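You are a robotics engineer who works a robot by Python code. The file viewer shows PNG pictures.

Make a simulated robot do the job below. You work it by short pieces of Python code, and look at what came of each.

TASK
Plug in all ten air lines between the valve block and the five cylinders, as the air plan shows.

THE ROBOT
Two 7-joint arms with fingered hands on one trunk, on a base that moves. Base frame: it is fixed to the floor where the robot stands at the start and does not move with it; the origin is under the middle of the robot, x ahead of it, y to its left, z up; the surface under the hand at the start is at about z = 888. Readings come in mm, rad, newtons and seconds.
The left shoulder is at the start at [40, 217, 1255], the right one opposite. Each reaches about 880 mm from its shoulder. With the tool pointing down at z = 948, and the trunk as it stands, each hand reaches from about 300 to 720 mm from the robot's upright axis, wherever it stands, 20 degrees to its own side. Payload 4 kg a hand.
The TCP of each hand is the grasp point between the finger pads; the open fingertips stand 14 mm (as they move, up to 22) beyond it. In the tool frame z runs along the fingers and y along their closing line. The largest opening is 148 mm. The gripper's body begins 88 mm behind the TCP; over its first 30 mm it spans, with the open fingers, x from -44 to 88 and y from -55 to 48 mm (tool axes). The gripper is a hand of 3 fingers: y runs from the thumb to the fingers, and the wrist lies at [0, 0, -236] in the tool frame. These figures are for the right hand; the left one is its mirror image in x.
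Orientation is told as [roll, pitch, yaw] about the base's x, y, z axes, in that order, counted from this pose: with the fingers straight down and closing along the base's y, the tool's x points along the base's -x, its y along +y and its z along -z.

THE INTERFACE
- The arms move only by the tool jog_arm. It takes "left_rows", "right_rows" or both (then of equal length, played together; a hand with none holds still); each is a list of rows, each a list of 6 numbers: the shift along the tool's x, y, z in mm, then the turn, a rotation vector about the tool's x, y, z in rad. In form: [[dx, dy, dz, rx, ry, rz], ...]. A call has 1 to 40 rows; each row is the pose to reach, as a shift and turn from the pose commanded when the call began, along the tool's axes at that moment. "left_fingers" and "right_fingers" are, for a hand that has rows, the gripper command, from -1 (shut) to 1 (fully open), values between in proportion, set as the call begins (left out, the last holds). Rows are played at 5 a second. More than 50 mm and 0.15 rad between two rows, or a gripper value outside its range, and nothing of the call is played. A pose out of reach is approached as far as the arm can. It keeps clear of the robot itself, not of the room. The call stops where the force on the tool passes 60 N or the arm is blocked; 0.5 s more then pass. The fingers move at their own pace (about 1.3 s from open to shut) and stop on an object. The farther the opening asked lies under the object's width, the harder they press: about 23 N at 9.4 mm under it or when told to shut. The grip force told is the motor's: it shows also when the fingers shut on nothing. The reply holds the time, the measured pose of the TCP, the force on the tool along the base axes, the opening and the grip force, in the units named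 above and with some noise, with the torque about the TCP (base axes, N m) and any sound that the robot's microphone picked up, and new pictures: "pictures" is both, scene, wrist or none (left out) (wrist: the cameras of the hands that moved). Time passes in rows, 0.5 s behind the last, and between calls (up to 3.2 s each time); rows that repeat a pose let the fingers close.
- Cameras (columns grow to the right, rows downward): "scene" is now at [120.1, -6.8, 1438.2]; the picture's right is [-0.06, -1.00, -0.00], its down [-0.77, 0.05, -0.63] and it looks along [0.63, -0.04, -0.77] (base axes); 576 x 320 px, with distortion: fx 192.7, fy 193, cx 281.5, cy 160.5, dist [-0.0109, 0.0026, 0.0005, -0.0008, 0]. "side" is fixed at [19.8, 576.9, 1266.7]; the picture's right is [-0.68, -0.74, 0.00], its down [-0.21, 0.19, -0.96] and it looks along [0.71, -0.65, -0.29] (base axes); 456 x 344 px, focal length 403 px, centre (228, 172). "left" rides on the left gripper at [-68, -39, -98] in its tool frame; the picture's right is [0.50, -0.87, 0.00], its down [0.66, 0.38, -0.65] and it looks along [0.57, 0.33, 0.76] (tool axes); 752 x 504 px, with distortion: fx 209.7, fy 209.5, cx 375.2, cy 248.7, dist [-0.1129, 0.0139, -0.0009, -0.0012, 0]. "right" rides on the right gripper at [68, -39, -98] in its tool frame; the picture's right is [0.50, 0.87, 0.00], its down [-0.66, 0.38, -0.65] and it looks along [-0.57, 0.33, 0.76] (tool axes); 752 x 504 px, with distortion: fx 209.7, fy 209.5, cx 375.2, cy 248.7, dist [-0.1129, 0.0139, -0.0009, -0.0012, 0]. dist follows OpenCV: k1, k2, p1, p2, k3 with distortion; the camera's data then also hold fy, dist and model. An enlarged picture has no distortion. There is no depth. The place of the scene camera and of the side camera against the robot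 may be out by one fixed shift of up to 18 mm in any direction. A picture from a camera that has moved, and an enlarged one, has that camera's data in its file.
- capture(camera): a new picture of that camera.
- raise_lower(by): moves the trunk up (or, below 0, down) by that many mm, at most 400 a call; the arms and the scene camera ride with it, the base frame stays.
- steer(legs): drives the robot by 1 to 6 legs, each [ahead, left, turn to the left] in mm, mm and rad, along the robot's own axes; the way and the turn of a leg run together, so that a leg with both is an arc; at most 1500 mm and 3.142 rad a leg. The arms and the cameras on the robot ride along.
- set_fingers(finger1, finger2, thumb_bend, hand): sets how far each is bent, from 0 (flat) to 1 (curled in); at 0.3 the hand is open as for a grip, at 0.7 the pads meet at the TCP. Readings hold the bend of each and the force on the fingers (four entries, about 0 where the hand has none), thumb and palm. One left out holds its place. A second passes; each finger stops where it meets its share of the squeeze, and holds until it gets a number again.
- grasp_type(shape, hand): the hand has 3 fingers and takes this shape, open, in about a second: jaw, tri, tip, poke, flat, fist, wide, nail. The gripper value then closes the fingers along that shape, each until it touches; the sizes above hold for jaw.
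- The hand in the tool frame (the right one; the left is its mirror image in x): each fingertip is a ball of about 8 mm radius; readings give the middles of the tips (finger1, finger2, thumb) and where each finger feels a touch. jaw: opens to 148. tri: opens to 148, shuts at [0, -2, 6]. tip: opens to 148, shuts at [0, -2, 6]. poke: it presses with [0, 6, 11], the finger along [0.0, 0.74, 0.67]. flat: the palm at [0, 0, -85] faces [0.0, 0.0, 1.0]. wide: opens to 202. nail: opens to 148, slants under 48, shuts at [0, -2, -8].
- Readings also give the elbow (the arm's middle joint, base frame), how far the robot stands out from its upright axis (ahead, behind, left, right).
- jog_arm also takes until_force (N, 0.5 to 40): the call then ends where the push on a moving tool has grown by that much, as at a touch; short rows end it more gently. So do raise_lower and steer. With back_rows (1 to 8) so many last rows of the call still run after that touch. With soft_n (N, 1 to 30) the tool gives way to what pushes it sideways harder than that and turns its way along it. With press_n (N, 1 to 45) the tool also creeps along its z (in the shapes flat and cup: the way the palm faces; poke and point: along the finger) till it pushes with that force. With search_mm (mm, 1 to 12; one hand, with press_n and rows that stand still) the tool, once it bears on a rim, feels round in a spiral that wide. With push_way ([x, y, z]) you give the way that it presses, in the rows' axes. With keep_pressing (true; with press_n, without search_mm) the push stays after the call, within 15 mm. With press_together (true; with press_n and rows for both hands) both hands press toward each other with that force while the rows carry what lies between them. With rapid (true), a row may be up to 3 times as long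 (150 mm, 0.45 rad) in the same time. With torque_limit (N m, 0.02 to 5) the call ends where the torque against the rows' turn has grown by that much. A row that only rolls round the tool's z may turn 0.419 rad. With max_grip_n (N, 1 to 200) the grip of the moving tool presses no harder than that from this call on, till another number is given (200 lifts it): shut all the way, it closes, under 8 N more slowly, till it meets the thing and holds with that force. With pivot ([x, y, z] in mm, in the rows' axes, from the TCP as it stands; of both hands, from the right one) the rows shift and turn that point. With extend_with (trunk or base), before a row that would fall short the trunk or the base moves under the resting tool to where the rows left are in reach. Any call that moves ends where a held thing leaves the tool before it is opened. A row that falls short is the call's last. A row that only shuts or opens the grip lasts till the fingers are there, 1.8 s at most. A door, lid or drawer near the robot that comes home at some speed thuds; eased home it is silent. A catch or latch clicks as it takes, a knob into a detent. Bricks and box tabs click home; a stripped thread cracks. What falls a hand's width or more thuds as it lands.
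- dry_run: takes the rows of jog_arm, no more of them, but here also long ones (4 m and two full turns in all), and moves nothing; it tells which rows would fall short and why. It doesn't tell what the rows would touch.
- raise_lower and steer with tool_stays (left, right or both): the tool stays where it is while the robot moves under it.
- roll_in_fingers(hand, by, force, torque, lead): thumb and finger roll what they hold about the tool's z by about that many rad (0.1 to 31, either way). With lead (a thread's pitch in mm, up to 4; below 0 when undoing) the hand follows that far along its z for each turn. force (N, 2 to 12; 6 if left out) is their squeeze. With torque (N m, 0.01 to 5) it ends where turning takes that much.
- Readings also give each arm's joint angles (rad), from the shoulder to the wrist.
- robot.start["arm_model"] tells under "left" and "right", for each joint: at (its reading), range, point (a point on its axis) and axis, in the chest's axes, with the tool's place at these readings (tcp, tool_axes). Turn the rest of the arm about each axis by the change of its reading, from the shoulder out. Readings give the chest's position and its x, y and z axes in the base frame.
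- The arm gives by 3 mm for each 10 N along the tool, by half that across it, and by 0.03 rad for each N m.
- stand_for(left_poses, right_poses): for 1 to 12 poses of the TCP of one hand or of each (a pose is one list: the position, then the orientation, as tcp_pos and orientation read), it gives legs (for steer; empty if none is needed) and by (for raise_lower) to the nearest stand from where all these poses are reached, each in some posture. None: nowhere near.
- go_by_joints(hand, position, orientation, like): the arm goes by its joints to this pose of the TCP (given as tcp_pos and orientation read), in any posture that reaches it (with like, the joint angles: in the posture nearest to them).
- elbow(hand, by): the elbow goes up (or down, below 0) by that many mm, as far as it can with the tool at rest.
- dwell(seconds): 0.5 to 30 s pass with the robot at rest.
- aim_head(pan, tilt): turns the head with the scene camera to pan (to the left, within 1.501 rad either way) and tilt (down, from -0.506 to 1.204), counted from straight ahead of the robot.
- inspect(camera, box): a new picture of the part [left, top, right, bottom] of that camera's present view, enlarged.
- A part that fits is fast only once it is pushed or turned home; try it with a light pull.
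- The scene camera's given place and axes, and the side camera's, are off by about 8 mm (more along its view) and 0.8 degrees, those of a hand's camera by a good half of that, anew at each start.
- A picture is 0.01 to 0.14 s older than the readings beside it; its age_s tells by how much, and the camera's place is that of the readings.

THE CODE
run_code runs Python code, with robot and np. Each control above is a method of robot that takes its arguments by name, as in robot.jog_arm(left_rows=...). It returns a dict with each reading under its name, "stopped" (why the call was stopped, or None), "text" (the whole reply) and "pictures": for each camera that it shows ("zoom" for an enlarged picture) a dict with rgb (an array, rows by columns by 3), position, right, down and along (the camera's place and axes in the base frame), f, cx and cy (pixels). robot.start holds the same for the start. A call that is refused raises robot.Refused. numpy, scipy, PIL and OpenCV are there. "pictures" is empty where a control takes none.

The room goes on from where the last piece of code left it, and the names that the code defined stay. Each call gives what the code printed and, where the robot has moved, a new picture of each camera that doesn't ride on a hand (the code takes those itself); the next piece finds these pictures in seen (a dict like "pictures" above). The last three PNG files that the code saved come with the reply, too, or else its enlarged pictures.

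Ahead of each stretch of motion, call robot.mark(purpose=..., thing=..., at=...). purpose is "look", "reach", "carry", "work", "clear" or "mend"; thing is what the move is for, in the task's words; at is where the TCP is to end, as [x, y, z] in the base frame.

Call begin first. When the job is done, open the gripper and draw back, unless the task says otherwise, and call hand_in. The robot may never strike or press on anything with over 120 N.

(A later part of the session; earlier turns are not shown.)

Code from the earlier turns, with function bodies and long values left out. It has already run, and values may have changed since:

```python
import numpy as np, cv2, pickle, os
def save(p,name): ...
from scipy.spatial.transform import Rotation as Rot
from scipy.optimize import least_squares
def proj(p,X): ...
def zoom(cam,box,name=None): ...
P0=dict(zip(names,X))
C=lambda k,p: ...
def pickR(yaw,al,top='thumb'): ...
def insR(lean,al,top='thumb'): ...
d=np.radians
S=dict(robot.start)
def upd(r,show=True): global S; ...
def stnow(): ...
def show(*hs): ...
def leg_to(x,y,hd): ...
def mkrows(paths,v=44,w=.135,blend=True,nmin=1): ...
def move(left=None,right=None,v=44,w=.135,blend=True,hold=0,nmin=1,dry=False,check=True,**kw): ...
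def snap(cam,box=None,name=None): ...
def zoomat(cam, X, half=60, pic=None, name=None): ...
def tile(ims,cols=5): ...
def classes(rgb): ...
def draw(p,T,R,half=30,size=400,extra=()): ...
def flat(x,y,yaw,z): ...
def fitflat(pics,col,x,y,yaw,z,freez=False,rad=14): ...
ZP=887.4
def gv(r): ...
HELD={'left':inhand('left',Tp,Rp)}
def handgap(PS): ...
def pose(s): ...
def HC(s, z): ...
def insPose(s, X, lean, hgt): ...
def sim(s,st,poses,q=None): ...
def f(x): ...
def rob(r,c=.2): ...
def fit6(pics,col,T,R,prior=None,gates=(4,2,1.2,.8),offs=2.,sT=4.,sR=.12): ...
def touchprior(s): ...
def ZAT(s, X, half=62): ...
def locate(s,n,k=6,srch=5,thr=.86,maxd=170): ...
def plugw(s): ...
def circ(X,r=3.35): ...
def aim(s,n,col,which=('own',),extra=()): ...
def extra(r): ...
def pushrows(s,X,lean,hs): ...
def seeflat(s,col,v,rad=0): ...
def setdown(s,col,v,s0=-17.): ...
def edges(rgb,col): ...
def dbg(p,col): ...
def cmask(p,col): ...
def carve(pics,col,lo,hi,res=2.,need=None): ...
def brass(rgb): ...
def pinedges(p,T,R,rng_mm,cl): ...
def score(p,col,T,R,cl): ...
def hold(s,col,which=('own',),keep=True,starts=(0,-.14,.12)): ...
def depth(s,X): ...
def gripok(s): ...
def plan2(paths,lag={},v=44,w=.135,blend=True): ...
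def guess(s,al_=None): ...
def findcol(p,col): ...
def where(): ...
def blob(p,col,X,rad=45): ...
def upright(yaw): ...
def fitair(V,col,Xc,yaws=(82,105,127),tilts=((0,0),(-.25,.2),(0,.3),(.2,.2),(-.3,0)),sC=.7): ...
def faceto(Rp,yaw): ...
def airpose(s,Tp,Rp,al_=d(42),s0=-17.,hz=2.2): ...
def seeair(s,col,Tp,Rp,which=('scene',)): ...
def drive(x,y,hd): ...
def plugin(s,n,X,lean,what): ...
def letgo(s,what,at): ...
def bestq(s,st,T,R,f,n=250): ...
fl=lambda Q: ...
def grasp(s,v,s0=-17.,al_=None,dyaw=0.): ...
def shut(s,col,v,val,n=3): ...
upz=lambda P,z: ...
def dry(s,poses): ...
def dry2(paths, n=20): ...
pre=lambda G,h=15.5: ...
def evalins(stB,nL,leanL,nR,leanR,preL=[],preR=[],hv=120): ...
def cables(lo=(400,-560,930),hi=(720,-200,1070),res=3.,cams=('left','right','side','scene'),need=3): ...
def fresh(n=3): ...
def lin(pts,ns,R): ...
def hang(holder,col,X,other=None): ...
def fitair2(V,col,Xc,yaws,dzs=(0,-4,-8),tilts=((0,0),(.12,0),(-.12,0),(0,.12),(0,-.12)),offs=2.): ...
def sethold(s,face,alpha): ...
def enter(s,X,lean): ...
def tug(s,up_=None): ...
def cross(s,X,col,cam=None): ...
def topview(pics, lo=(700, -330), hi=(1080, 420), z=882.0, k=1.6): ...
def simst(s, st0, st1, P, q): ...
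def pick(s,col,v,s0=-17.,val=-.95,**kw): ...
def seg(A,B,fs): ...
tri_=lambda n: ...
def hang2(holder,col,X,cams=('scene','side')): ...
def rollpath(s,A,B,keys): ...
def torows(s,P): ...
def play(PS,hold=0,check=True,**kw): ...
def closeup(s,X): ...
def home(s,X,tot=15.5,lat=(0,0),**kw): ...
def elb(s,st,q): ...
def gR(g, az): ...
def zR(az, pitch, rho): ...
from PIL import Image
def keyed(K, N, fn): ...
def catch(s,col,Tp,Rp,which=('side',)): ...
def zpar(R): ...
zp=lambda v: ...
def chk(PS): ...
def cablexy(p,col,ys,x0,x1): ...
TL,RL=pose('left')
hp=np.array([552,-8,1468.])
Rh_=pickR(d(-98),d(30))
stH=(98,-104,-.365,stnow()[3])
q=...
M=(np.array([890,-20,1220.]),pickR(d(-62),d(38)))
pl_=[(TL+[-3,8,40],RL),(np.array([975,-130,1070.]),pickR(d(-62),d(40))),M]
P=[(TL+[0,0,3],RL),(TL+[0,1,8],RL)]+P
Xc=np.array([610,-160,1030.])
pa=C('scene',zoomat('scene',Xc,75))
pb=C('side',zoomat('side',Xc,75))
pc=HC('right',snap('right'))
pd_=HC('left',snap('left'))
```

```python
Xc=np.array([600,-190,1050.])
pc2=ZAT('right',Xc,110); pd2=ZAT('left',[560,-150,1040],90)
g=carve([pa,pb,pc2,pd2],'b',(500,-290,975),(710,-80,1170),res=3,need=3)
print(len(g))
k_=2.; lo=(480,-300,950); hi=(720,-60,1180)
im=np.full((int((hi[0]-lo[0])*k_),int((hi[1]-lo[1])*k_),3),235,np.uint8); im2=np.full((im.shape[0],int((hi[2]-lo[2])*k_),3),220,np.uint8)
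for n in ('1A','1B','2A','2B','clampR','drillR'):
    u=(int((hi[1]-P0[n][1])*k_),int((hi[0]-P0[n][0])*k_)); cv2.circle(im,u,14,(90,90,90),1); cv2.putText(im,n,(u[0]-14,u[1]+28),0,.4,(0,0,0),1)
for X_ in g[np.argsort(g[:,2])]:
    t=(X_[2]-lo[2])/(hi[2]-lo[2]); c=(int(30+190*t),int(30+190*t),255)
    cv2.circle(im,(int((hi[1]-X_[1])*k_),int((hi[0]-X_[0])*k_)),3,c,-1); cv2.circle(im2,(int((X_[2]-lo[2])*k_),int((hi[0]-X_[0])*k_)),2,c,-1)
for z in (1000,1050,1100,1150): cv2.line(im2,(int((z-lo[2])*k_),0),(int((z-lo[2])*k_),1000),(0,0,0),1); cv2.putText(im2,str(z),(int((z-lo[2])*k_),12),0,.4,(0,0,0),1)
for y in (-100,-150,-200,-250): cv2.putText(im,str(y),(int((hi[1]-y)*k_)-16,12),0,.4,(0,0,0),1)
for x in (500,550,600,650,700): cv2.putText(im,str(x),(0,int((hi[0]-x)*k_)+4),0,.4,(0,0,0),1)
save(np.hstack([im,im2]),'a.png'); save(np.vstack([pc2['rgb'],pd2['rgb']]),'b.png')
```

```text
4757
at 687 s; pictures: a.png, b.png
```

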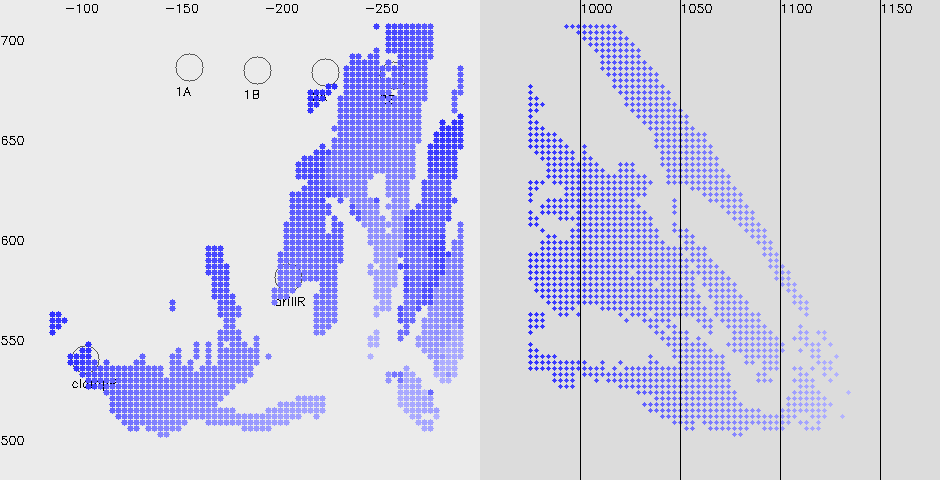

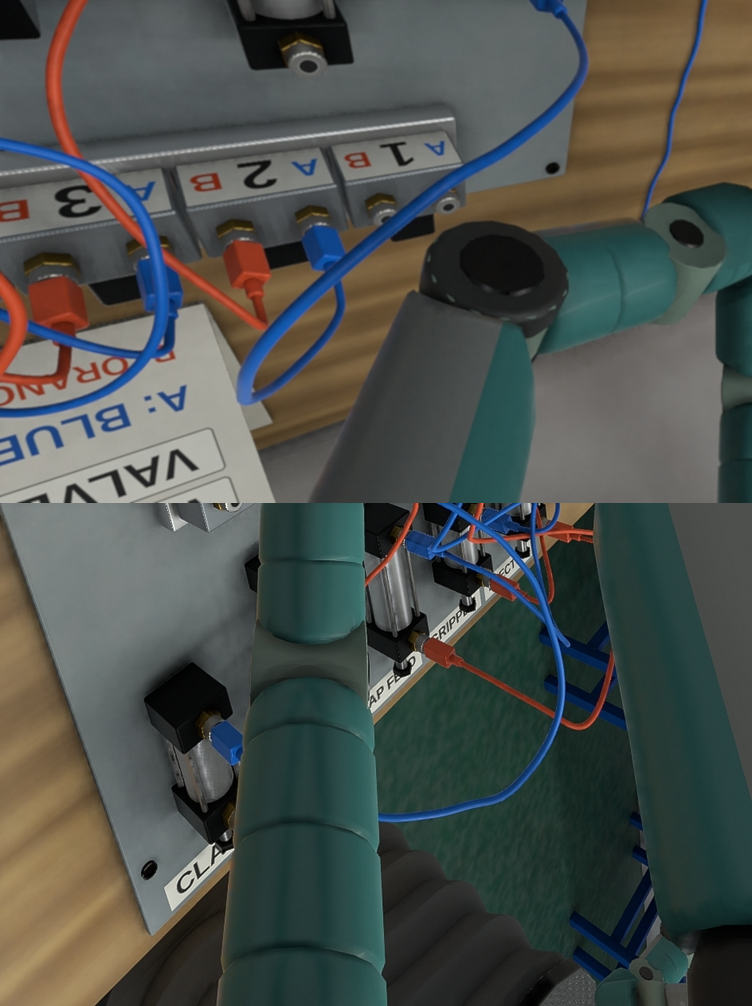

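```python
from scipy.interpolate import CubicSpline
def fitcable(V,col,pts,fix=(0,-1),n=70,lam=.02):
    pts=np.array(pts,float); t=np.linspace(0,1,len(pts)); DT=[cv2.distanceTransform((classes(p['rgb'])[col]<=0).astype(np.uint8),cv2.DIST_L2,3) for p in V]
    free=[i for i in range(len(pts)) if i not in [f%len(pts) for f in fix]]
    from scipy.ndimage import map_coordinates as mc
    def cur(x):
        P=pts.copy(); P[free]+=x.reshape(-1,3); return CubicSpline(t,P)(np.linspace(0,1,n))
    def f(x):
        c=cur(x); r=[]
        for p,D in zip(V,DT):
            uv=np.nan_to_num(proj(p,c)); Hh,W=D.shape; ok=(uv[:,0]>0)&(uv[:,1]>0)&(uv[:,0]<W-1)&(uv[:,1]<Hh-1)
            sc_=p['f']/((c-p['position'])@p['along']); r.append(np.where(ok,mc(D,[uv[:,1].clip(0,Hh-1),uv[:,0].clip(0,W-1)],order=1)/sc_,0))
        return np.r_[np.concatenate(r),x*lam]
    s=least_squares(f,np.zeros(3*len(free)),loss='cauchy',f_scale=3,diff_step=None,x_scale=5,max_nfev=60); c=cur(s.x); ims=[]
    for p in V:
        im=p['rgb'].copy()
        for u in proj(p,c[::2]):
            if np.all(np.abs(u)<5000): cv2.circle(im,(int(u[0]),int(u[1])),2,(0,255,0),-1)
        ims.append(cv2.resize(im,(560,int(560*im.shape[0]/im.shape[1]))))
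    return c,ims
ARCH,ims=fitcable([pa,pb,pc2,pd2],'b',[(540,-103,977),(526,-118,1030),(512,-165,1082),(520,-225,1112),(555,-255,1108),(610,-250,1075),(660,-236,1032),(684,-223,985)])
print(ARCH[::6].round(), np.linalg.norm(np.diff(ARCH,axis=0),axis=1).sum())
save(np.vstack(ims[:2]),'a.png'); save(np.vstack(ims[2:]),'b.png')
st=stnow()
hp=np.array([550,28,1490.]); q,m,w=sim('left',st,[pose('left'),(np.array([770,70,1400.]),pickR(d(-85),d(32))),(hp,Rh_)]); print('hang',q.round(1),m,w)
for le in (-70,-100,-130):
    q_,m,w=sim('right',st,[pose('right'),(np.array([558,70,1040.]),insR(d(le),d(44)))]); print('catch',le,q_.round(1),m,w)
q1,m,w=sim('left',st,[(hp,Rh_),(np.array([680,150,1280.]),zR(d(-100),d(45),d(90))),(np.array([700,0,1150.]),insR(d(55),d(36))),(P0['1B']+[5,5,20],insR(d(48),d(35)))],q); print('1B',q1.round(1),m,w)
q2,m,w=sim('left',st,[(P0['1B']+[5,5,20],insR(d(48),d(35))),(P0['drillR']+[5,5,20],insR(d(55),d(35)))],q1); print('drillR',q2.round(1),m,w)
f=lambda Q:np.ones(len(Q),bool)
for nm,pv in (('L5f',(955,15,-40)),('L5n',(470,67,178)),('free65',(660,150,65)),('free45',(740,120,45)),('free90',(600,200,90))):
    G=grasp('left',np.array([pv[0],pv[1],d(pv[2]),ZP]))
    A_=(P0['1B']+[45,45,120],insR(d(48),d(35))); rv=Rot.from_matrix(A_[1].T@G[1]).as_rotvec()
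    for rv2 in (rv,rv*(1-2*np.pi/np.linalg.norm(rv))):
        mids=[(A_[0]+(G[0]+[0,0,120]-A_[0])*f_,A_[1]@Rot.from_rotvec(rv2*f_).as_matrix()) for f_ in (.25,.5,.75,1)]
        q3,m,w=sim('left',st,[A_]+mids+[G],q1); print(nm,'roll %.1f'%np.linalg.norm(rv2),q3.round(1),m,w,elb('left',st,q3))
```

```text
[[ 540. -103.  977.]
 [ 533. -107. 1008.]
 [ 522. -125. 1043.]
 [ 513. -155. 1075.]
 [ 512. -192. 1099.]
 [ 521. -227. 1112.]
 [ 540. -248. 1113.]
 [ 568. -255. 1101.]
 [ 602. -253. 1080.]
 [ 636. -244. 1056.]
 [ 664. -233. 1029.]
 [ 681. -225. 1000.]] 435.2970578143234
hang [ 2.2  0.9 -1.   1.3 -1.5  2.2 -1.1] 0.16 4.3
catch -70 [ 1.5 -0.3 -1.4  0.9  2.5 -1.5 -0.6] 0.06 0.0
catch -100 [ 1.6 -0.2 -1.7  1.5  2.  -0.8  0. ] 0.24 0.0
catch -130 [ 1.9 -0.2 -1.8  1.7  1.3 -0.8  1.3] 0.17 0.0
1B [ 1.5  0.5 -1.5  0.9 -1.6  1.8  1.1] 0.4 0.0
drillR [ 1.3  0.6 -1.4  1.6 -1.7  1.5  1.8] 0.92 0.0
L5f roll 2.0 [ 1.2  0.7 -1.3  0.8 -1.6  0.7 -0.7] 0.58 0.0 [ 546.  216. 1110.]
L5f roll 4.3 [ 1.1  0.2 -1.9  0.  -1.4  2.9  3. ] 0.0 919.0 [ 520.   32. 1025.]
L5n roll 2.5 [ 0.8  0.9 -0.9  1.7 -2.6  2.9  3. ] 0.0 81.9 [ 489.  280. 1046.]
L5n roll 3.8 [ 1.4  0.9 -1.9  1.7 -1.6  2.  -2.8] 0.19 0.0 [ 530.  279. 1168.]
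free65 roll 1.5 [ 1.7  0.7 -2.3  1.9 -2.7  2.1  2.1] 0.16 0.0 [ 565.  193. 1230.]
free65 roll 4.8 [ 2.   0.3 -2.6  1.9 -1.9  1.3 -3. ] 0.0 926.1 [ 547.   70. 1348.]
free45 roll 1.4 [ 1.7  0.7 -2.3  1.9 -2.8  1.9  1.9] 0.02 0.0 [ 564.  200. 1227.]
free45 roll 4.8 [ 2.1  0.2 -2.6  1.8 -1.9  1.1 -3. ] 0.0 1082.4 [ 534.   54. 1371.]
free90 roll 1.6 [ 1.7  0.8 -2.3  1.9 -2.5  2.2  2.3] 0.2 0.0 [ 556.  227. 1223.]
free90 roll 4.7 [ 2.   0.5 -2.6  1.9 -1.9  1.6 -3. ] 0.0 741.7 [ 559.  140. 1313.]
at 687 s; pictures: a.png, b.png
```

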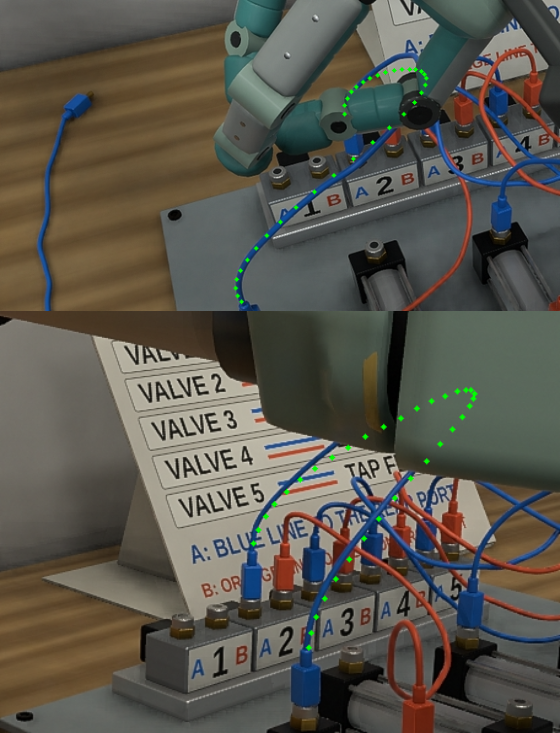

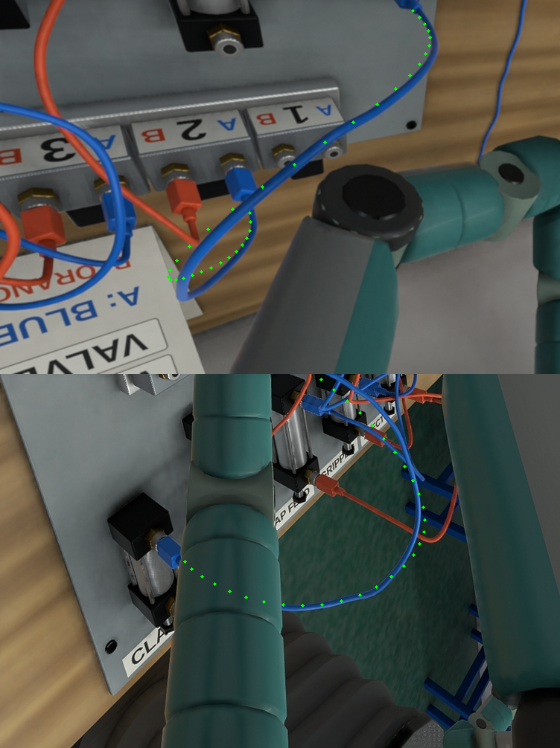

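```python
hp=np.array([550,24,1485.])
P=mkrows({'left':[(np.array([800,60,1385.]),pickR(d(-78),d(33))),(np.array([670,55,1470.]),pickR(d(-90),d(30))),(hp,Rh_)]},v=30)[1]['left']
print(sim('left',stnow(),[pose('left')]+P))
Rw=(np.array([515,-45,1150.]),insR(d(-100),d(44)))
PR=mkrows({'right':[(np.array([490,-85,1185.]),insR(d(-102),d(42))),Rw]},v=20)[1]['right']; PR=[pose('right')]*(len(P)-len(PR))+PR
PS={'left':P,'right':PR}; print(len(P),handgap(PS))
robot.mark(purpose='carry',thing='orange air line, lifted so its other plug hangs',at=[float(x) for x in hp])
r=play(PS,hold=3,right_fingers=gv(22)); show()
p=C('scene',snap('scene')); Image.fromarray(p['rgb']).resize((1152,640),Image.LANCZOS).save('a.png'); save(np.vstack([snap('left')['rgb'],snap('right')['rgb']]),'b.png')
```

```text
(array([ 2.15,  0.95, -0.95,  1.28, -1.52,  2.2 , -1.09]), np.float64(0.38), np.float64(0.0))
18 [445. 442. 438. 437. 437. 439. 443. 443. 434. 421. 403. 383. 362. 337. 316. 301. 291. 287.]
left T [ 548.3   25.9 1485.1] F [0.1, -0.2, -0.2] tq [0.02, 0.02, -0.01] w 11.1 gf 17.5 q [ 2.11  0.93 -0.84  1.32 -1.58  2.23 -1.04]
   tips [[-11.1, 4.1, 3.8], [10.7, 4.5, 3.5], [-0.2, -5.5, 3.4]] ff [19.7, 19.5, 0.0, 0.0, 2.9, 0.0] bend [0.69, 0.69, 0.68] [('left_touch', [[-7.3, 2.9, 3.6], [5.9, 4.4, 5.0], [0.1, -0.9, 6.2]])]
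right T [ 514.4  -46.3 1150.2] F [-0.2, -0.3, 0.7] tq [0.01, -0.01, 0.02] w 28.5 gf 0.0 q [ 1.86  0.2  -1.55  1.82  2.24 -0.95  0.06]
   tips [[18.5, 11.5, 5.6], [-19.1, 11.7, 5.6], [-0.1, -22.0, 6.8]] ff [0.0, 0.0, 0.0, 0.1, 0.0, 0.1] bend [0.63, 0.63, 0.62] []
t 692.3 base [96.7, -81.5, -0.373] 1208.5
at 693 s; pictures: scene, side, a.png, b.png
```

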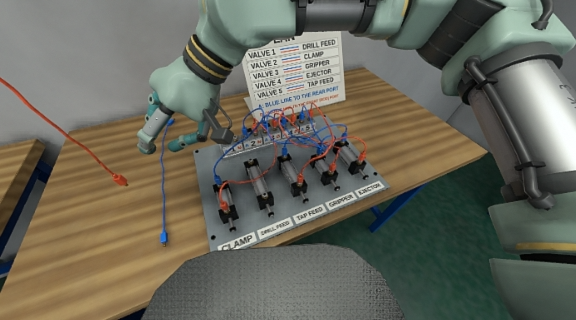

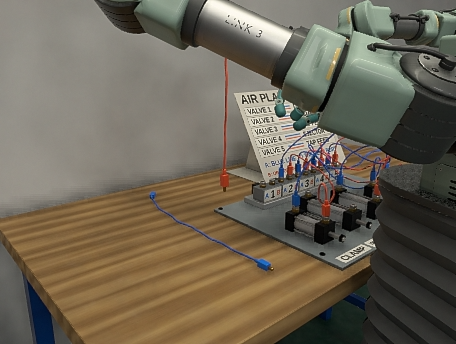

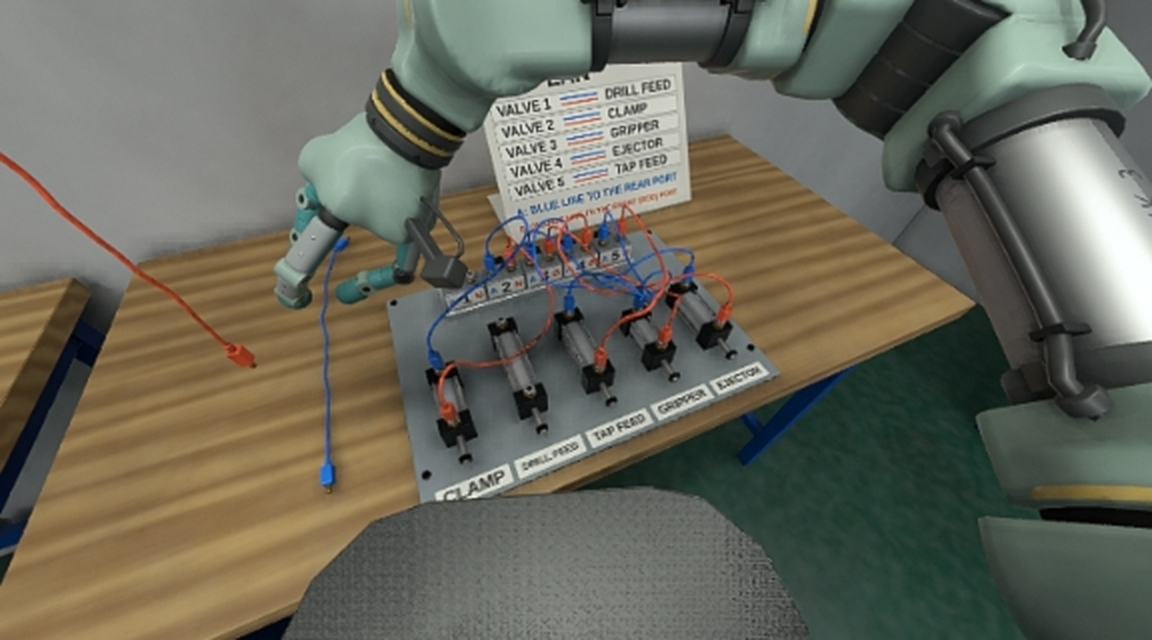

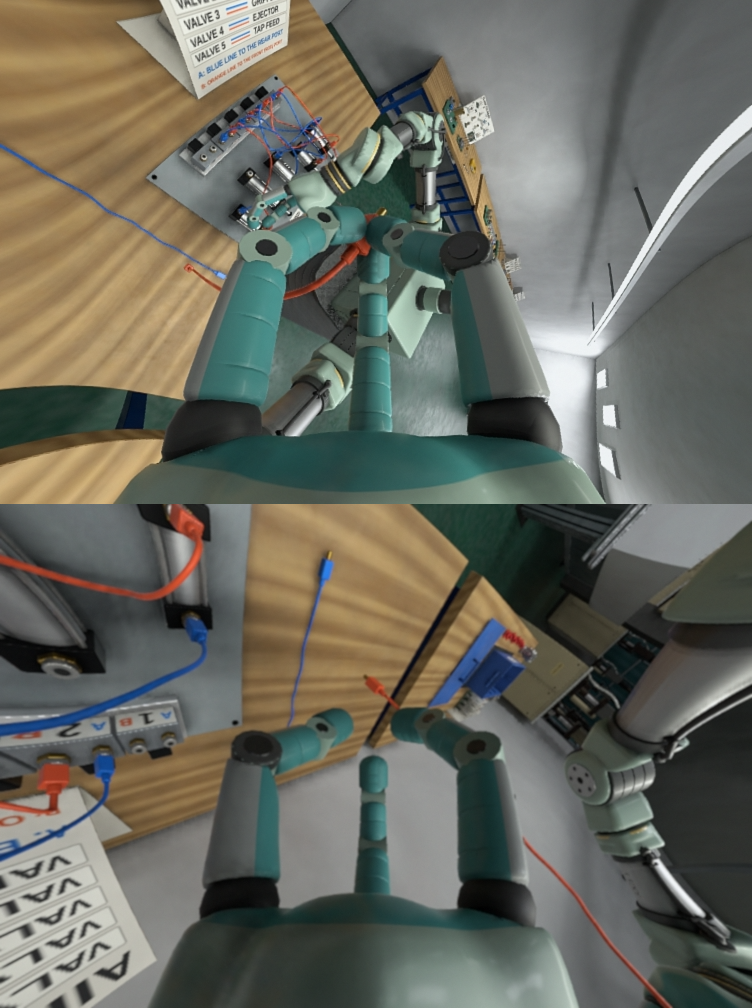

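```python
X=np.array([555,85,1030.])
for k in range(3):
    Y,res,V=hang2('right','o',X); print(Y,res); X=Y
save(np.vstack([np.hstack([cv2.resize(v['rgb'],(456,320)) for v in V])]),'a.png')
```

```text
[ 565.21   82.25 1032.18] [0.9742329656425459, 0.9742329656426197]
[ 565.11   82.31 1032.18] [1.0298894846215862, 1.029889484621607]
[ 565.17   82.26 1032.15] [1.0349476667096855, 1.0349476667093378]
at 694 s; pictures: a.png
```

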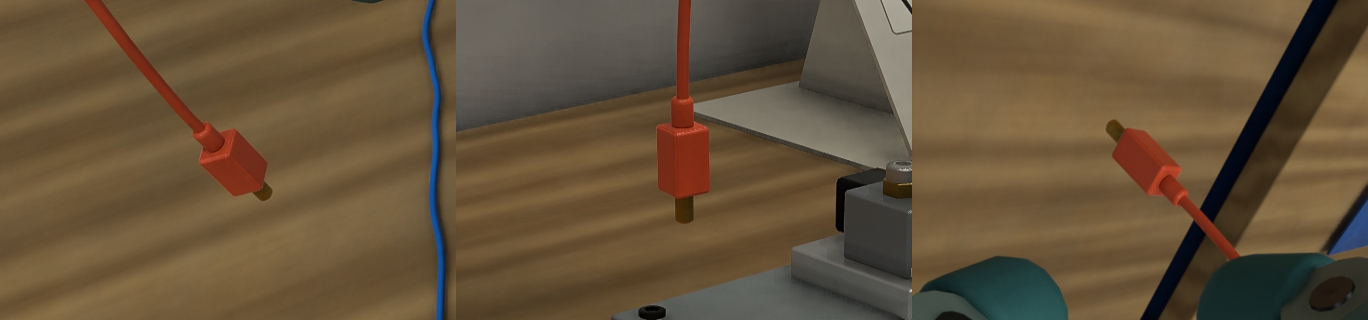

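```python
Y,res,V=hang2('right','o',X); print(Y,res)
_,Tp,Rp,ims=fitair2(V,'o',Y,(0,15,30,45,60,75))
Rp=faceto(Rp,d(-112)); print('lean',np.degrees(np.arctan2(Rp[1,2],Rp[0,2])))
save(np.hstack(ims),'a.png')
G=airpose('right',Tp,Rp,al_=d(44)); Gp=(G[0]-25*G[1][:,2],G[1])
q,m,w=sim('right',stnow(),[pose('right'),Gp,G]); print(G[0],q.round(2),m,w,elb('right',stnow(),q))
for nm,pt in (('cam',[68,-39,-98]),('thumb knuckle',[0,-62,-45]),('palm',[0,-55,-100]),('wrist',[0,0,-236])): print(nm,G[0]+G[1]@pt, np.linalg.norm(ARCH-(G[0]+G[1]@pt),axis=1).min().round())
```

```text
[ 565.35   82.51 1031.26] [0.5189064551675232, 0.5189064551677184]
15.5 [ 564.39   81.3  1018.83] [ 0.   -0.03 -1.  ] u yaw 79 [ 1.57  0.78  1.83 -0.64  3.69  2.08]
15.5 [ 564.37   81.29 1018.84] [ 0.   -0.03 -1.  ] u yaw 79 [ 1.57  0.8   1.82 -0.64  3.67  2.08]
15.8 [ 564.4    81.31 1018.82] [ 0.   -0.03 -1.  ] u yaw 79 [ 1.57  0.76  1.83 -0.65  3.68  2.09]
lean -101.10266449285763
[ 562.22   70.97 1034.99] [ 1.66 -0.18 -1.68  1.46  2.01 -0.84  0.04] 0.22 0.0 [ 416. -338. 1238.]
cam [ 476.85   -8.92 1080.59] 129.0
thumb knuckle [ 547.65   -3.76 1026.52] 105.0
palm [ 541.13  -34.95 1071.89] 93.0
wrist [ 530.15  -84.67 1209.48] 151.0
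at 694 s; pictures: a.png
```

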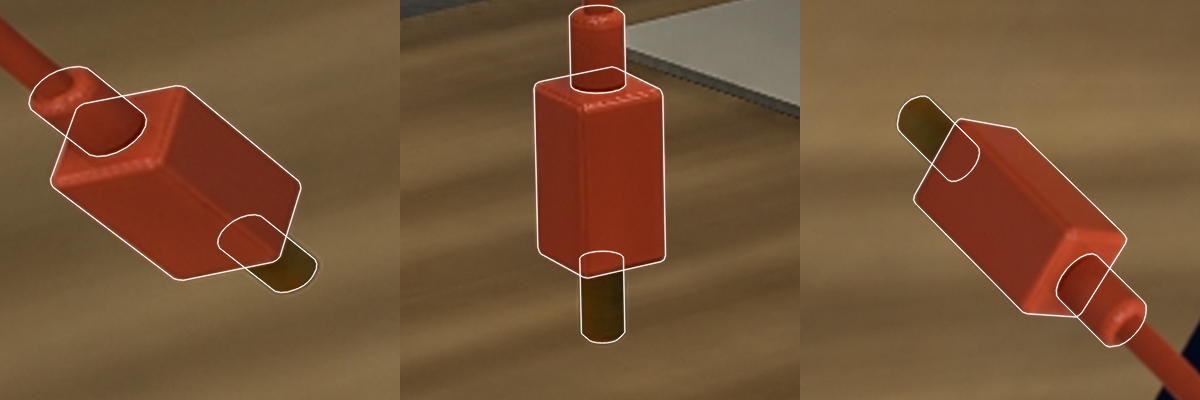

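```python
Tp=Tp+[-.5,5,2]
G=airpose('right',Tp,Rp,al_=d(44)); Gp=(G[0]-25*G[1][:,2],G[1])
robot.mark(purpose='reach',thing='orange air line, hanging plug',at=[float(x) for x in G[0]])
r=move(right=[Gp],hold=2,v=34); print(S['right_elbow'])
T2,R2,ims=seeair('right','o',Tp,Rp,('side',)); save(np.hstack(ims),'a.png')
```

```text
[413.1, -356.0, 1261.0]
air plug [ 560.83   84.55 1020.62] shift [-3.06 -1.75 -0.21] turn 0.8 rms 0.10 [-0.29 -0.8   0.74]
at 696 s; pictures: scene, side, a.png
```

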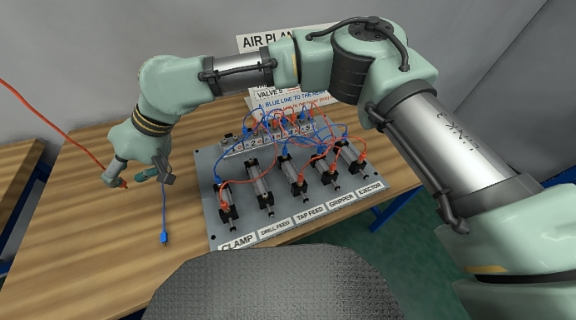

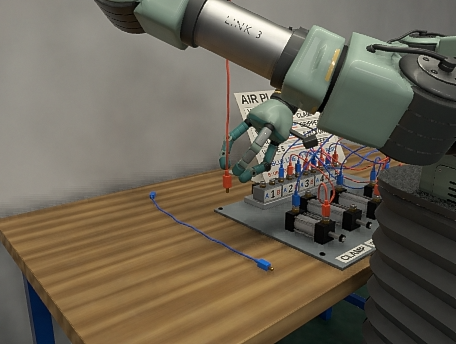

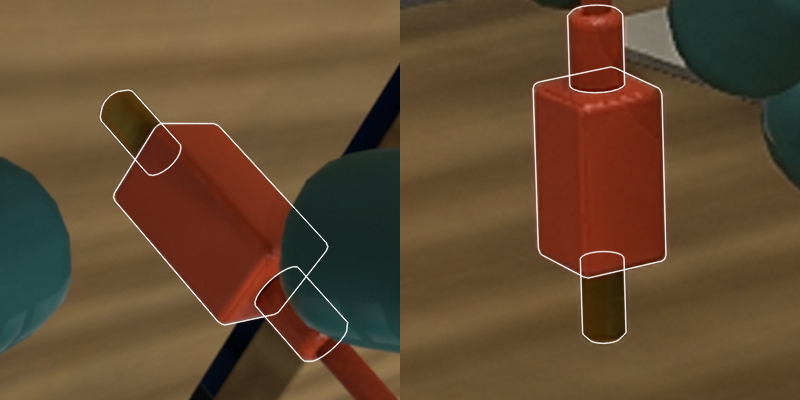

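```python
ok,T2,R2,ims=catch('right','o',T2,R2); print(ok); ims+=hold('left','o'); save(tile(ims,3),'a.png')
```

```text
air plug [ 561.79   87.67 1021.29] shift [0.96 3.13 0.67] turn 0.7 rms 0.12 [-1.36 -1.65  0.31]
mid [-16.9   0.    2.4]
ff [12.7, 12.9, 0.0, 0.0, 9.1, 0.0] bend [0.68, 0.68, 0.69] w 10.8 F [0.8, 0.3, -1.1]
right scores [42.0, 41.9, 41.9] rms 0.19 alpha 30.2 face [-0.2 -1.9 19.1] change [ 0.25  0.05 -1.15] 7.9 deg touches [[-15.5, -5.9, 0.7], [-16.1, 7.0, 0.6], [-10.2, 0.2, 7.7]]
True
left scores [23.6, 20.6, 23.4] rms 0.16 alpha 36.2 face [-0.67 -3.87 21.25] change [-1.99  1.54  0.78] 4.8 deg touches [[-18.1, 6.9, 3.1], [-17.6, -6.7, 4.2], [-13.8, 0.3, 6.0]]
at 699 s; pictures: scene, side, a.png
```

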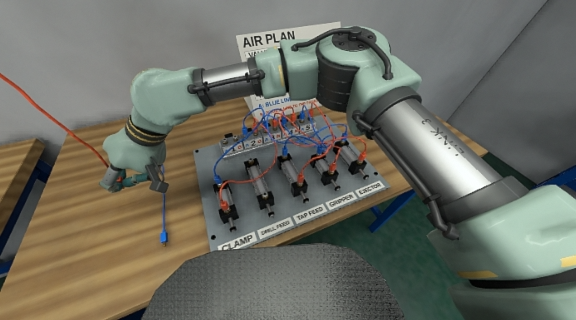

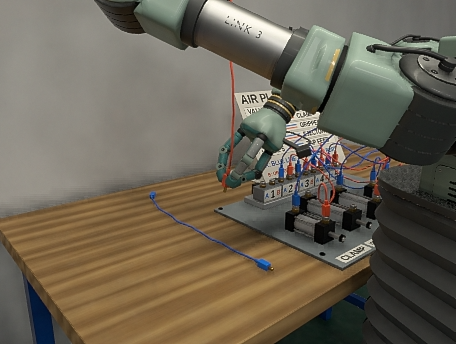

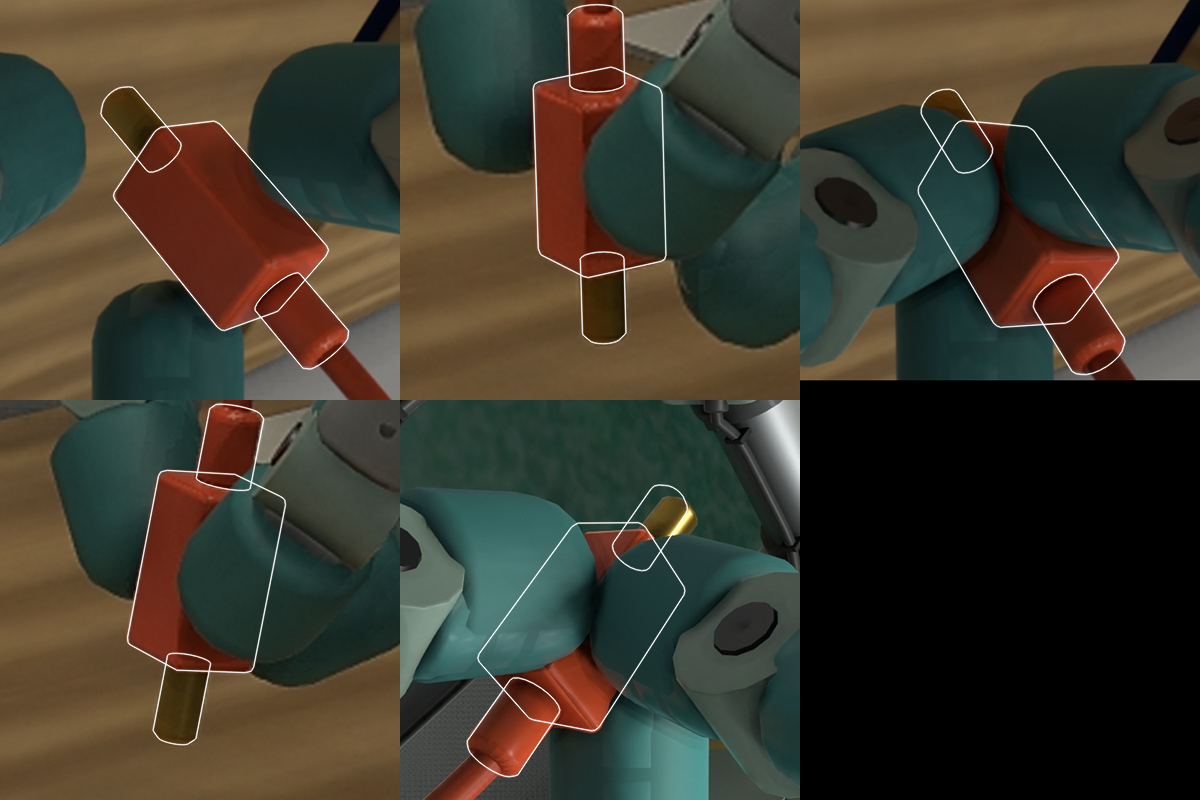

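```python
HELD['left']=(np.array([0.9,-4.6,20.8]),HELD['left'][1]); ims=hold('left','o',starts=(0,-.14,.12,.06)); save(np.hstack(ims),'a.png')
TL,RL=pose('left'); TR,RR=pose('right'); pL=zpar(RL); pR=zpar(RR); r0=pL[2]%360
leL=d(48); HL=insPose('left',P0['1B'],leL,24); pH=zpar(HL[1]); print(HL[0],pH,pR)
KL=[[0,*TL,pL[0],pL[1],r0],[.2,610,115,1432,-94,34,r0*.76],[.43,680,165,1330,-98,45,r0*.39],[.68,715,95,1225,-114,52,0],[.87,712,-105,1085,-128,54,0],[1,*HL[0],*pH]]
KR=[[0,*TR,*pR],[.2,560,35,1075,78,48,0],[.43,550,-70,1185,74,54,0],[.68,555,-195,1260,68,58,0],[.87,572,-345,1262,65,60,0],[1,580,-392,1240,64,60,0]]
PS={'left':keyed(KL,39,zp),'right':keyed(KR,39,zp)}; chk(PS)
def clear(s,P,C3):
    sx=1 if s=='right' else -1
    pts=np.array([[0,0,25],[0,-62,-45],[0,-55,-100],[68*sx,-39,-98],[54,32,-35],[-54,32,-35],[0,-40,-170]]); 
    return [int(min(np.linalg.norm(C3-(T+R@p_),axis=1).min() for p_ in pts)) for T,R in P]
print(clear('right',PS['right'],ARCH)[::2],clear('left',PS['left'],ARCH)[-8:])
print(robot.dry_run(**{s+'_rows':torows(s,p) for s,p in PS.items()})['text'][:200])
```

```text
left scores [22.4, 20.1, 22.3, 22.3] rms 0.17 alpha 36.2 face [-0.68 -3.87 21.25] change [-1.58  0.73  0.45] 0.0 deg touches [[-18.1, 6.9, 3.1], [-17.6, -6.7, 4.2], [-13.8, 0.3, 6.0]]
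[ 691.58 -182.23  994.61] [-132.     53.76    2.41] [79.05 47.89  0.56]
gap 287.0 dist [450, 442, 422, 397, 372, 344, 318, 305, 305, 309, 314, 321, 330, 336, 330, 327, 333, 338, 340, 342]
R in L [[-5.0, 412.0, 182.0], [-81.0, 351.0, 220.0], [-137.0, 219.0, 267.0], [-74.0, 101.0, 292.0], [37.0, 114.0, 281.0], [25.0, 203.0, 239.0], [-34.0, 271.0, 184.0], [16.0, 313.0, 104.0], [41.0, 330.0, 2.0], [68.0, 329.0, -55.0]]
L in R [[2.0, 263.0, -365.0], [-11.0, 285.0, -310.0], [-31.0, 304.0, -211.0], [-52.0, 301.0, -90.0], [-60.0, 297.0, 34.0], [-56.0, 284.0, 124.0], [-43.0, 263.0, 194.0], [-28.0, 216.0, 248.0], [-24.0, 138.0, 302.0], [-10.0, 89.0, 328.0]]
left [ 1.6  0.5 -1.7  0.9 -1.4  1.7  1. ] 0.28 0.0 [ 577.  106. 1208.] step 44 0.169
right [ 1.8  0.5 -1.2  1.2  2.7 -2.1  0.1] 0.15 0.0 [ 298. -555. 1296.] step 27 0.020
[98, 97, 94, 90, 88, 83, 84, 90, 99, 109, 124, 138, 142, 132, 130, 145, 161, 169, 171, 171] [131, 104, 78, 57, 43, 35, 32, 31]
every row is in reach
left fingertips at the last pose, as now bent (base frame): [[679.0, -180.0, 992.0], [694.0, -195.0, 993.0], [693.0, -181.0, 987.0]]
right fingertips at the last pose, as now ben
at 699 s; pictures: scene, side, a.png
```

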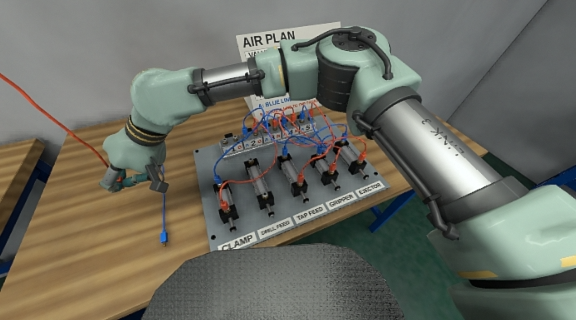

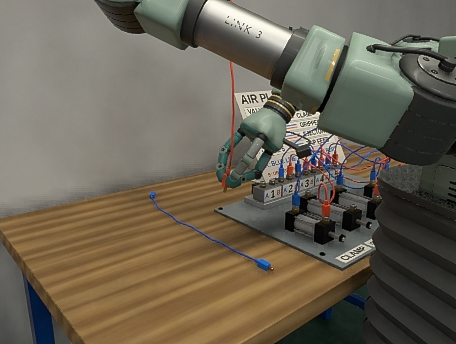

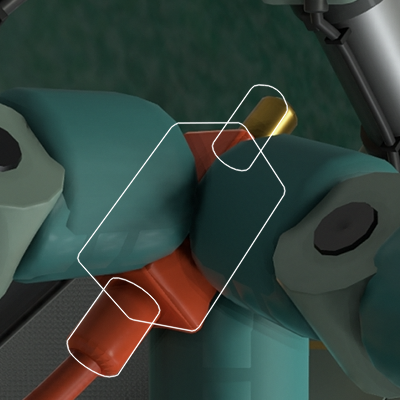

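```python
sethold('left',[1.0,-5.0,20.6],38.)
HL=insPose('left',P0['1B'],leL,24); pH=zpar(HL[1])
KL=[[0,*TL,pL[0],pL[1],r0],[.21,610,115,1432,-94,34,r0*.78],[.44,680,165,1330,-98,44,r0*.43],[.68,715,85,1220,-112,51,r0*.08],[.86,712,-100,1090,-127,53,0],[1,*HL[0],*pH]]
KR=[[0,*TR,*pR],[.21,560,35,1075,78,48,0],[.44,550,-70,1185,74,52,0],[.68,550,-200,1255,68,54,0],[.86,560,-335,1255,63,55,0],[1,566,-385,1238,61,55,0]]
PS={'left':keyed(KL,39,zp),'right':keyed(KR,39,zp)}; chk(PS)
```

```text
gap 287.0 dist [450, 443, 424, 400, 376, 350, 322, 306, 304, 309, 314, 320, 328, 333, 327, 323, 329, 335, 339, 341]
R in L [[-5.0, 412.0, 182.0], [-68.0, 358.0, 218.0], [-122.0, 237.0, 264.0], [-77.0, 116.0, 290.0], [39.0, 103.0, 284.0], [68.0, 186.0, 244.0], [26.0, 269.0, 187.0], [19.0, 308.0, 108.0], [26.0, 328.0, 13.0], [42.0, 334.0, -41.0]]
L in R [[2.0, 263.0, -365.0], [-10.0, 285.0, -315.0], [-30.0, 304.0, -219.0], [-50.0, 302.0, -99.0], [-61.0, 296.0, 35.0], [-58.0, 278.0, 134.0], [-50.0, 248.0, 210.0], [-33.0, 193.0, 262.0], [-26.0, 114.0, 308.0], [-12.0, 62.0, 333.0]]
left [ 1.6  0.5 -1.7  0.9 -1.3  1.7  1. ] 0.27 0.0 [ 577.  108. 1208.] step 42 0.143
right [ 1.8  0.6 -1.2  1.4  2.6 -2.   0.1] 0.21 0.0 [ 275. -579. 1284.] step 25 0.016
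at 699 s; pictures: none, as the robot has not moved
```

```python
robot.mark(purpose='carry',thing='orange air line to valve port 1B',at=[float(x) for x in HL[0]])
r=play(PS,hold=1); show(); print(S['right_elbow'],S['left_elbow'])
X,ims=aim('left','1B','o',extra=('side','scene')); save(np.hstack(ims),'a.png')
save(np.vstack([snap('left')['rgb'],snap('right')['rgb']]),'b.png')
```

```text
left T [ 687.6 -183.7  992.9] F [-0.9, 0.2, -0.5] tq [0.02, -0.02, 0.0] w 11.1 gf 17.4 q [ 1.35  0.44 -1.11  0.98 -1.97  2.03  1.07]
   tips [[-11.1, 4.1, 3.8], [10.7, 4.5, 3.5], [-0.2, -5.5, 3.4]] ff [19.7, 19.6, 0.0, 0.1, 2.3, 0.0] bend [0.69, 0.69, 0.68] [('left_touch', [[-6.1, 3.8, 4.4], [6.8, 3.4, 4.3], [-0.7, -0.6, 6.5]])]
right T [ 565.8 -385.  1241.3] F [0.0, -0.8, 0.7] tq [-0.04, 0.01, 0.0] w 10.7 gf 16.3 q [ 2.02  0.65 -1.57  1.4   2.74 -1.67 -0.12]
   tips [[11.3, 6.2, 4.6], [-10.8, 5.9, 4.9], [-0.5, -7.4, 4.6]] ff [17.5, 17.8, 0.1, 0.0, 4.1, 0.1] bend [0.68, 0.68, 0.69] [('right_touch', [[5.5, 5.8, 5.6], [-7.2, 6.4, 5.5], [-0.5, -1.9, 7.0]])]
t 708.3 base [96.7, -81.5, -0.373] 1208.6
[242.1, -581.4, 1341.8] [572.1, 108.2, 1144.2]
left scores [14.5, 14.3, 15.0] rms 0.10 alpha 35.4 face [ 1.05 -3.72 21.41] change [0.05 1.28 0.81] 3.0 deg touches [[-18.4, 6.6, 3.9], [-17.9, -6.3, 3.9], [-14.0, 1.2, 6.1]]
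port 1B seen ['1B', '1A', 'drillR'] offset [-1.06  0.18  0.96] res 0.4
tip - port [-1.49 -3.86 11.61] tilt 2.9
at 708 s; pictures: scene, side, a.png, b.png
```

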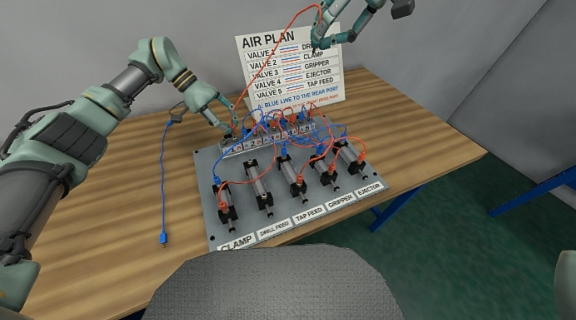

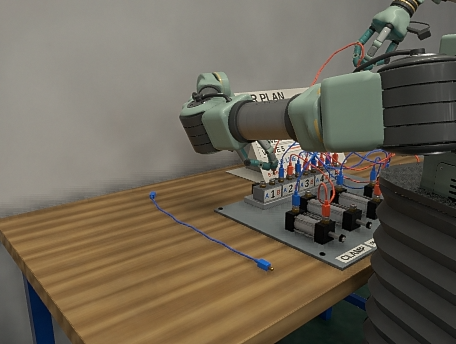

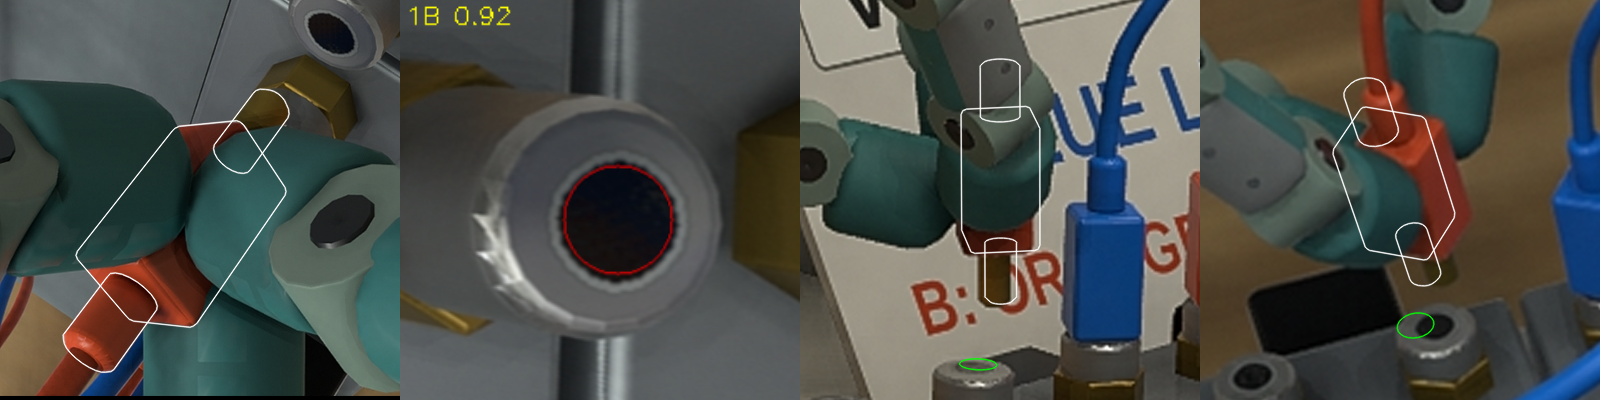

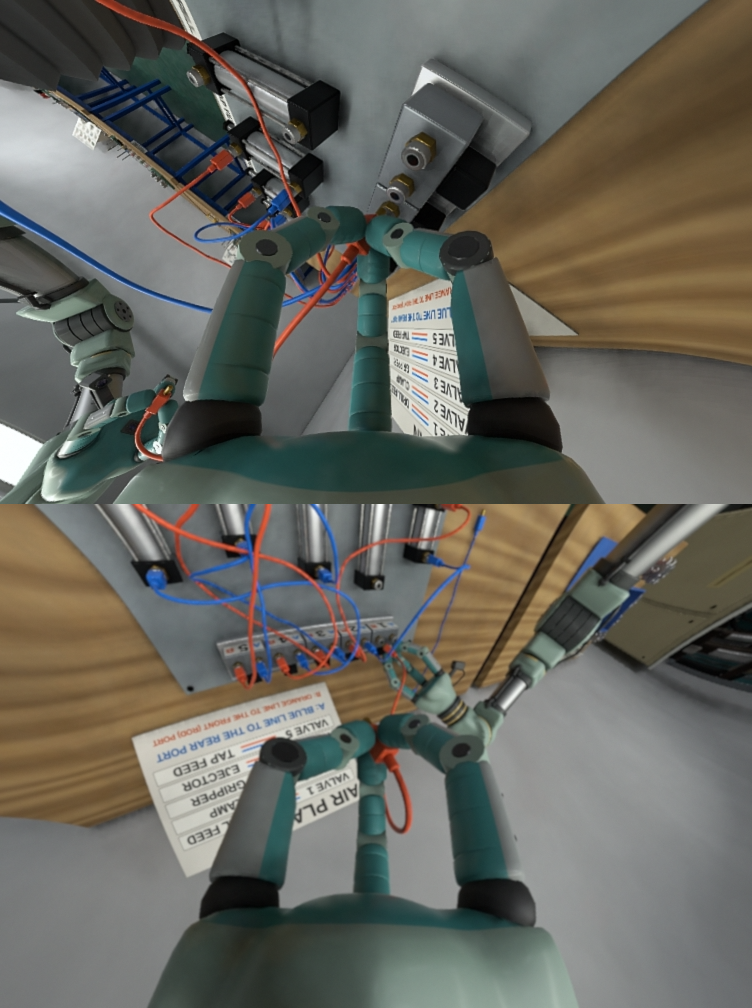

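```python
ok=plugin('left','1B',X,leL,'orange air line into valve port 1B'); print(ok, S['right_ft_force'])
save(C('side',zoomat('side',X+[0,0,25],38)),'a.png'); save(snap('left'),'b.png')
```

```text
entered [ 0.74  1.15 -4.19] F [1.6, -1.4, 3.4] ff [20.1, 21.1, 0.1, 0.0, 2.4, 0.0]
heard snap
home [  1.12   1.17 -13.25] F [0.6, 0.2, 14.5] ff [23.1, 23.9, 0.0, 0.0, 1.9, 0.0]
pull [0.9, 0.0, -4.6] None
True [-0.2, 0.0, -0.6]
at 713 s; pictures: scene, side, a.png, b.png
```

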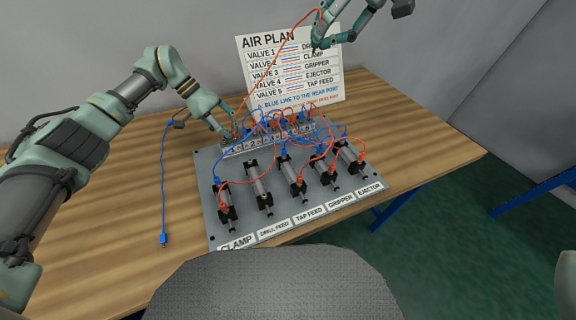

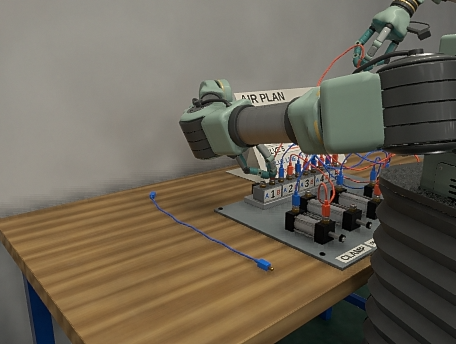

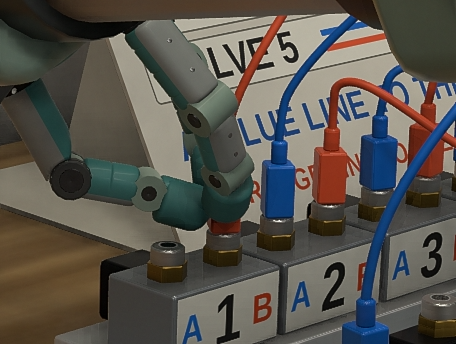

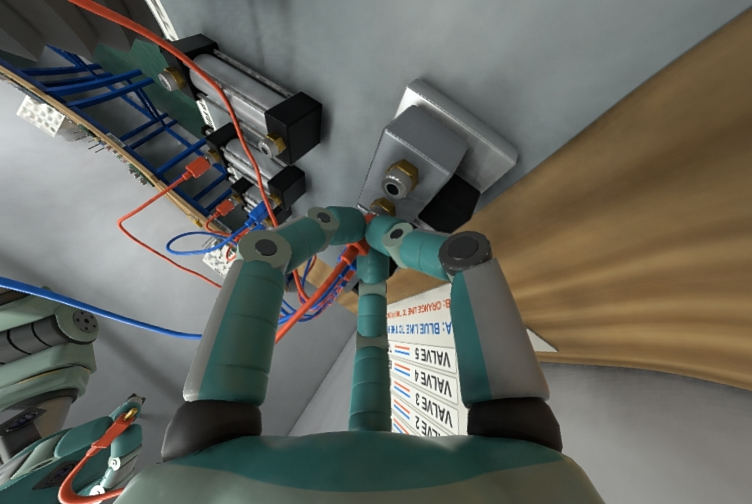

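```python
TL,RL=pose('left')
letgo('left','orange air line at valve port 1B',TL-70*RL[:,2])
r=move(left=[(TL-32*RL[:,2]+[3,3,0],RL)],v=12,until_force=4)
print(S['left_ft_force'],S['left_finger forces'])
X5=np.array([955,12,ZP]); pa=C('scene',zoomat('scene',X5,48)); pb=C('side',zoomat('side',X5,38))
best=None
for yw in (-30,-42,-54):
    v2,e,k=fitflat([pb,pa],'b',955,12,d(yw),ZP,rad=22); print(v2,np.degrees(v2[2]),e,k)
    if best is None or e/k<best[0]: best=(e/k,v2)
v5=best[1]
save(np.hstack([draw(pa,*flat(*v5)),draw(pb,*flat(*v5))]),'a.png'); save(snap('left'),'b.png')
ps=C('side',zoom('side',[120,160,300,296])); save(topview([ps],lo=(420,-100),hi=(1020,200),k=1.3),'c.png')
```

```text
open [0.0, 0.0, 0.0, 0.0, 0.3, 0.1] [0.4, 1.0, -0.2]
[0.2, -0.1, -0.4] [0.0, 0.1, 0.1, 0.1, 0.0, 0.1]
[954.02   2.58  -0.6  885.84] -34.35395994596015 0.6177524771669143 108
[952.36   3.32  -0.75 885.85] -42.97722273643579 0.660549200478006 137
[953.33   2.62  -0.75 885.84] -42.99418925565087 0.6728684640935809 127
at 716 s; pictures: scene, side, a.png, b.png, c.png
```

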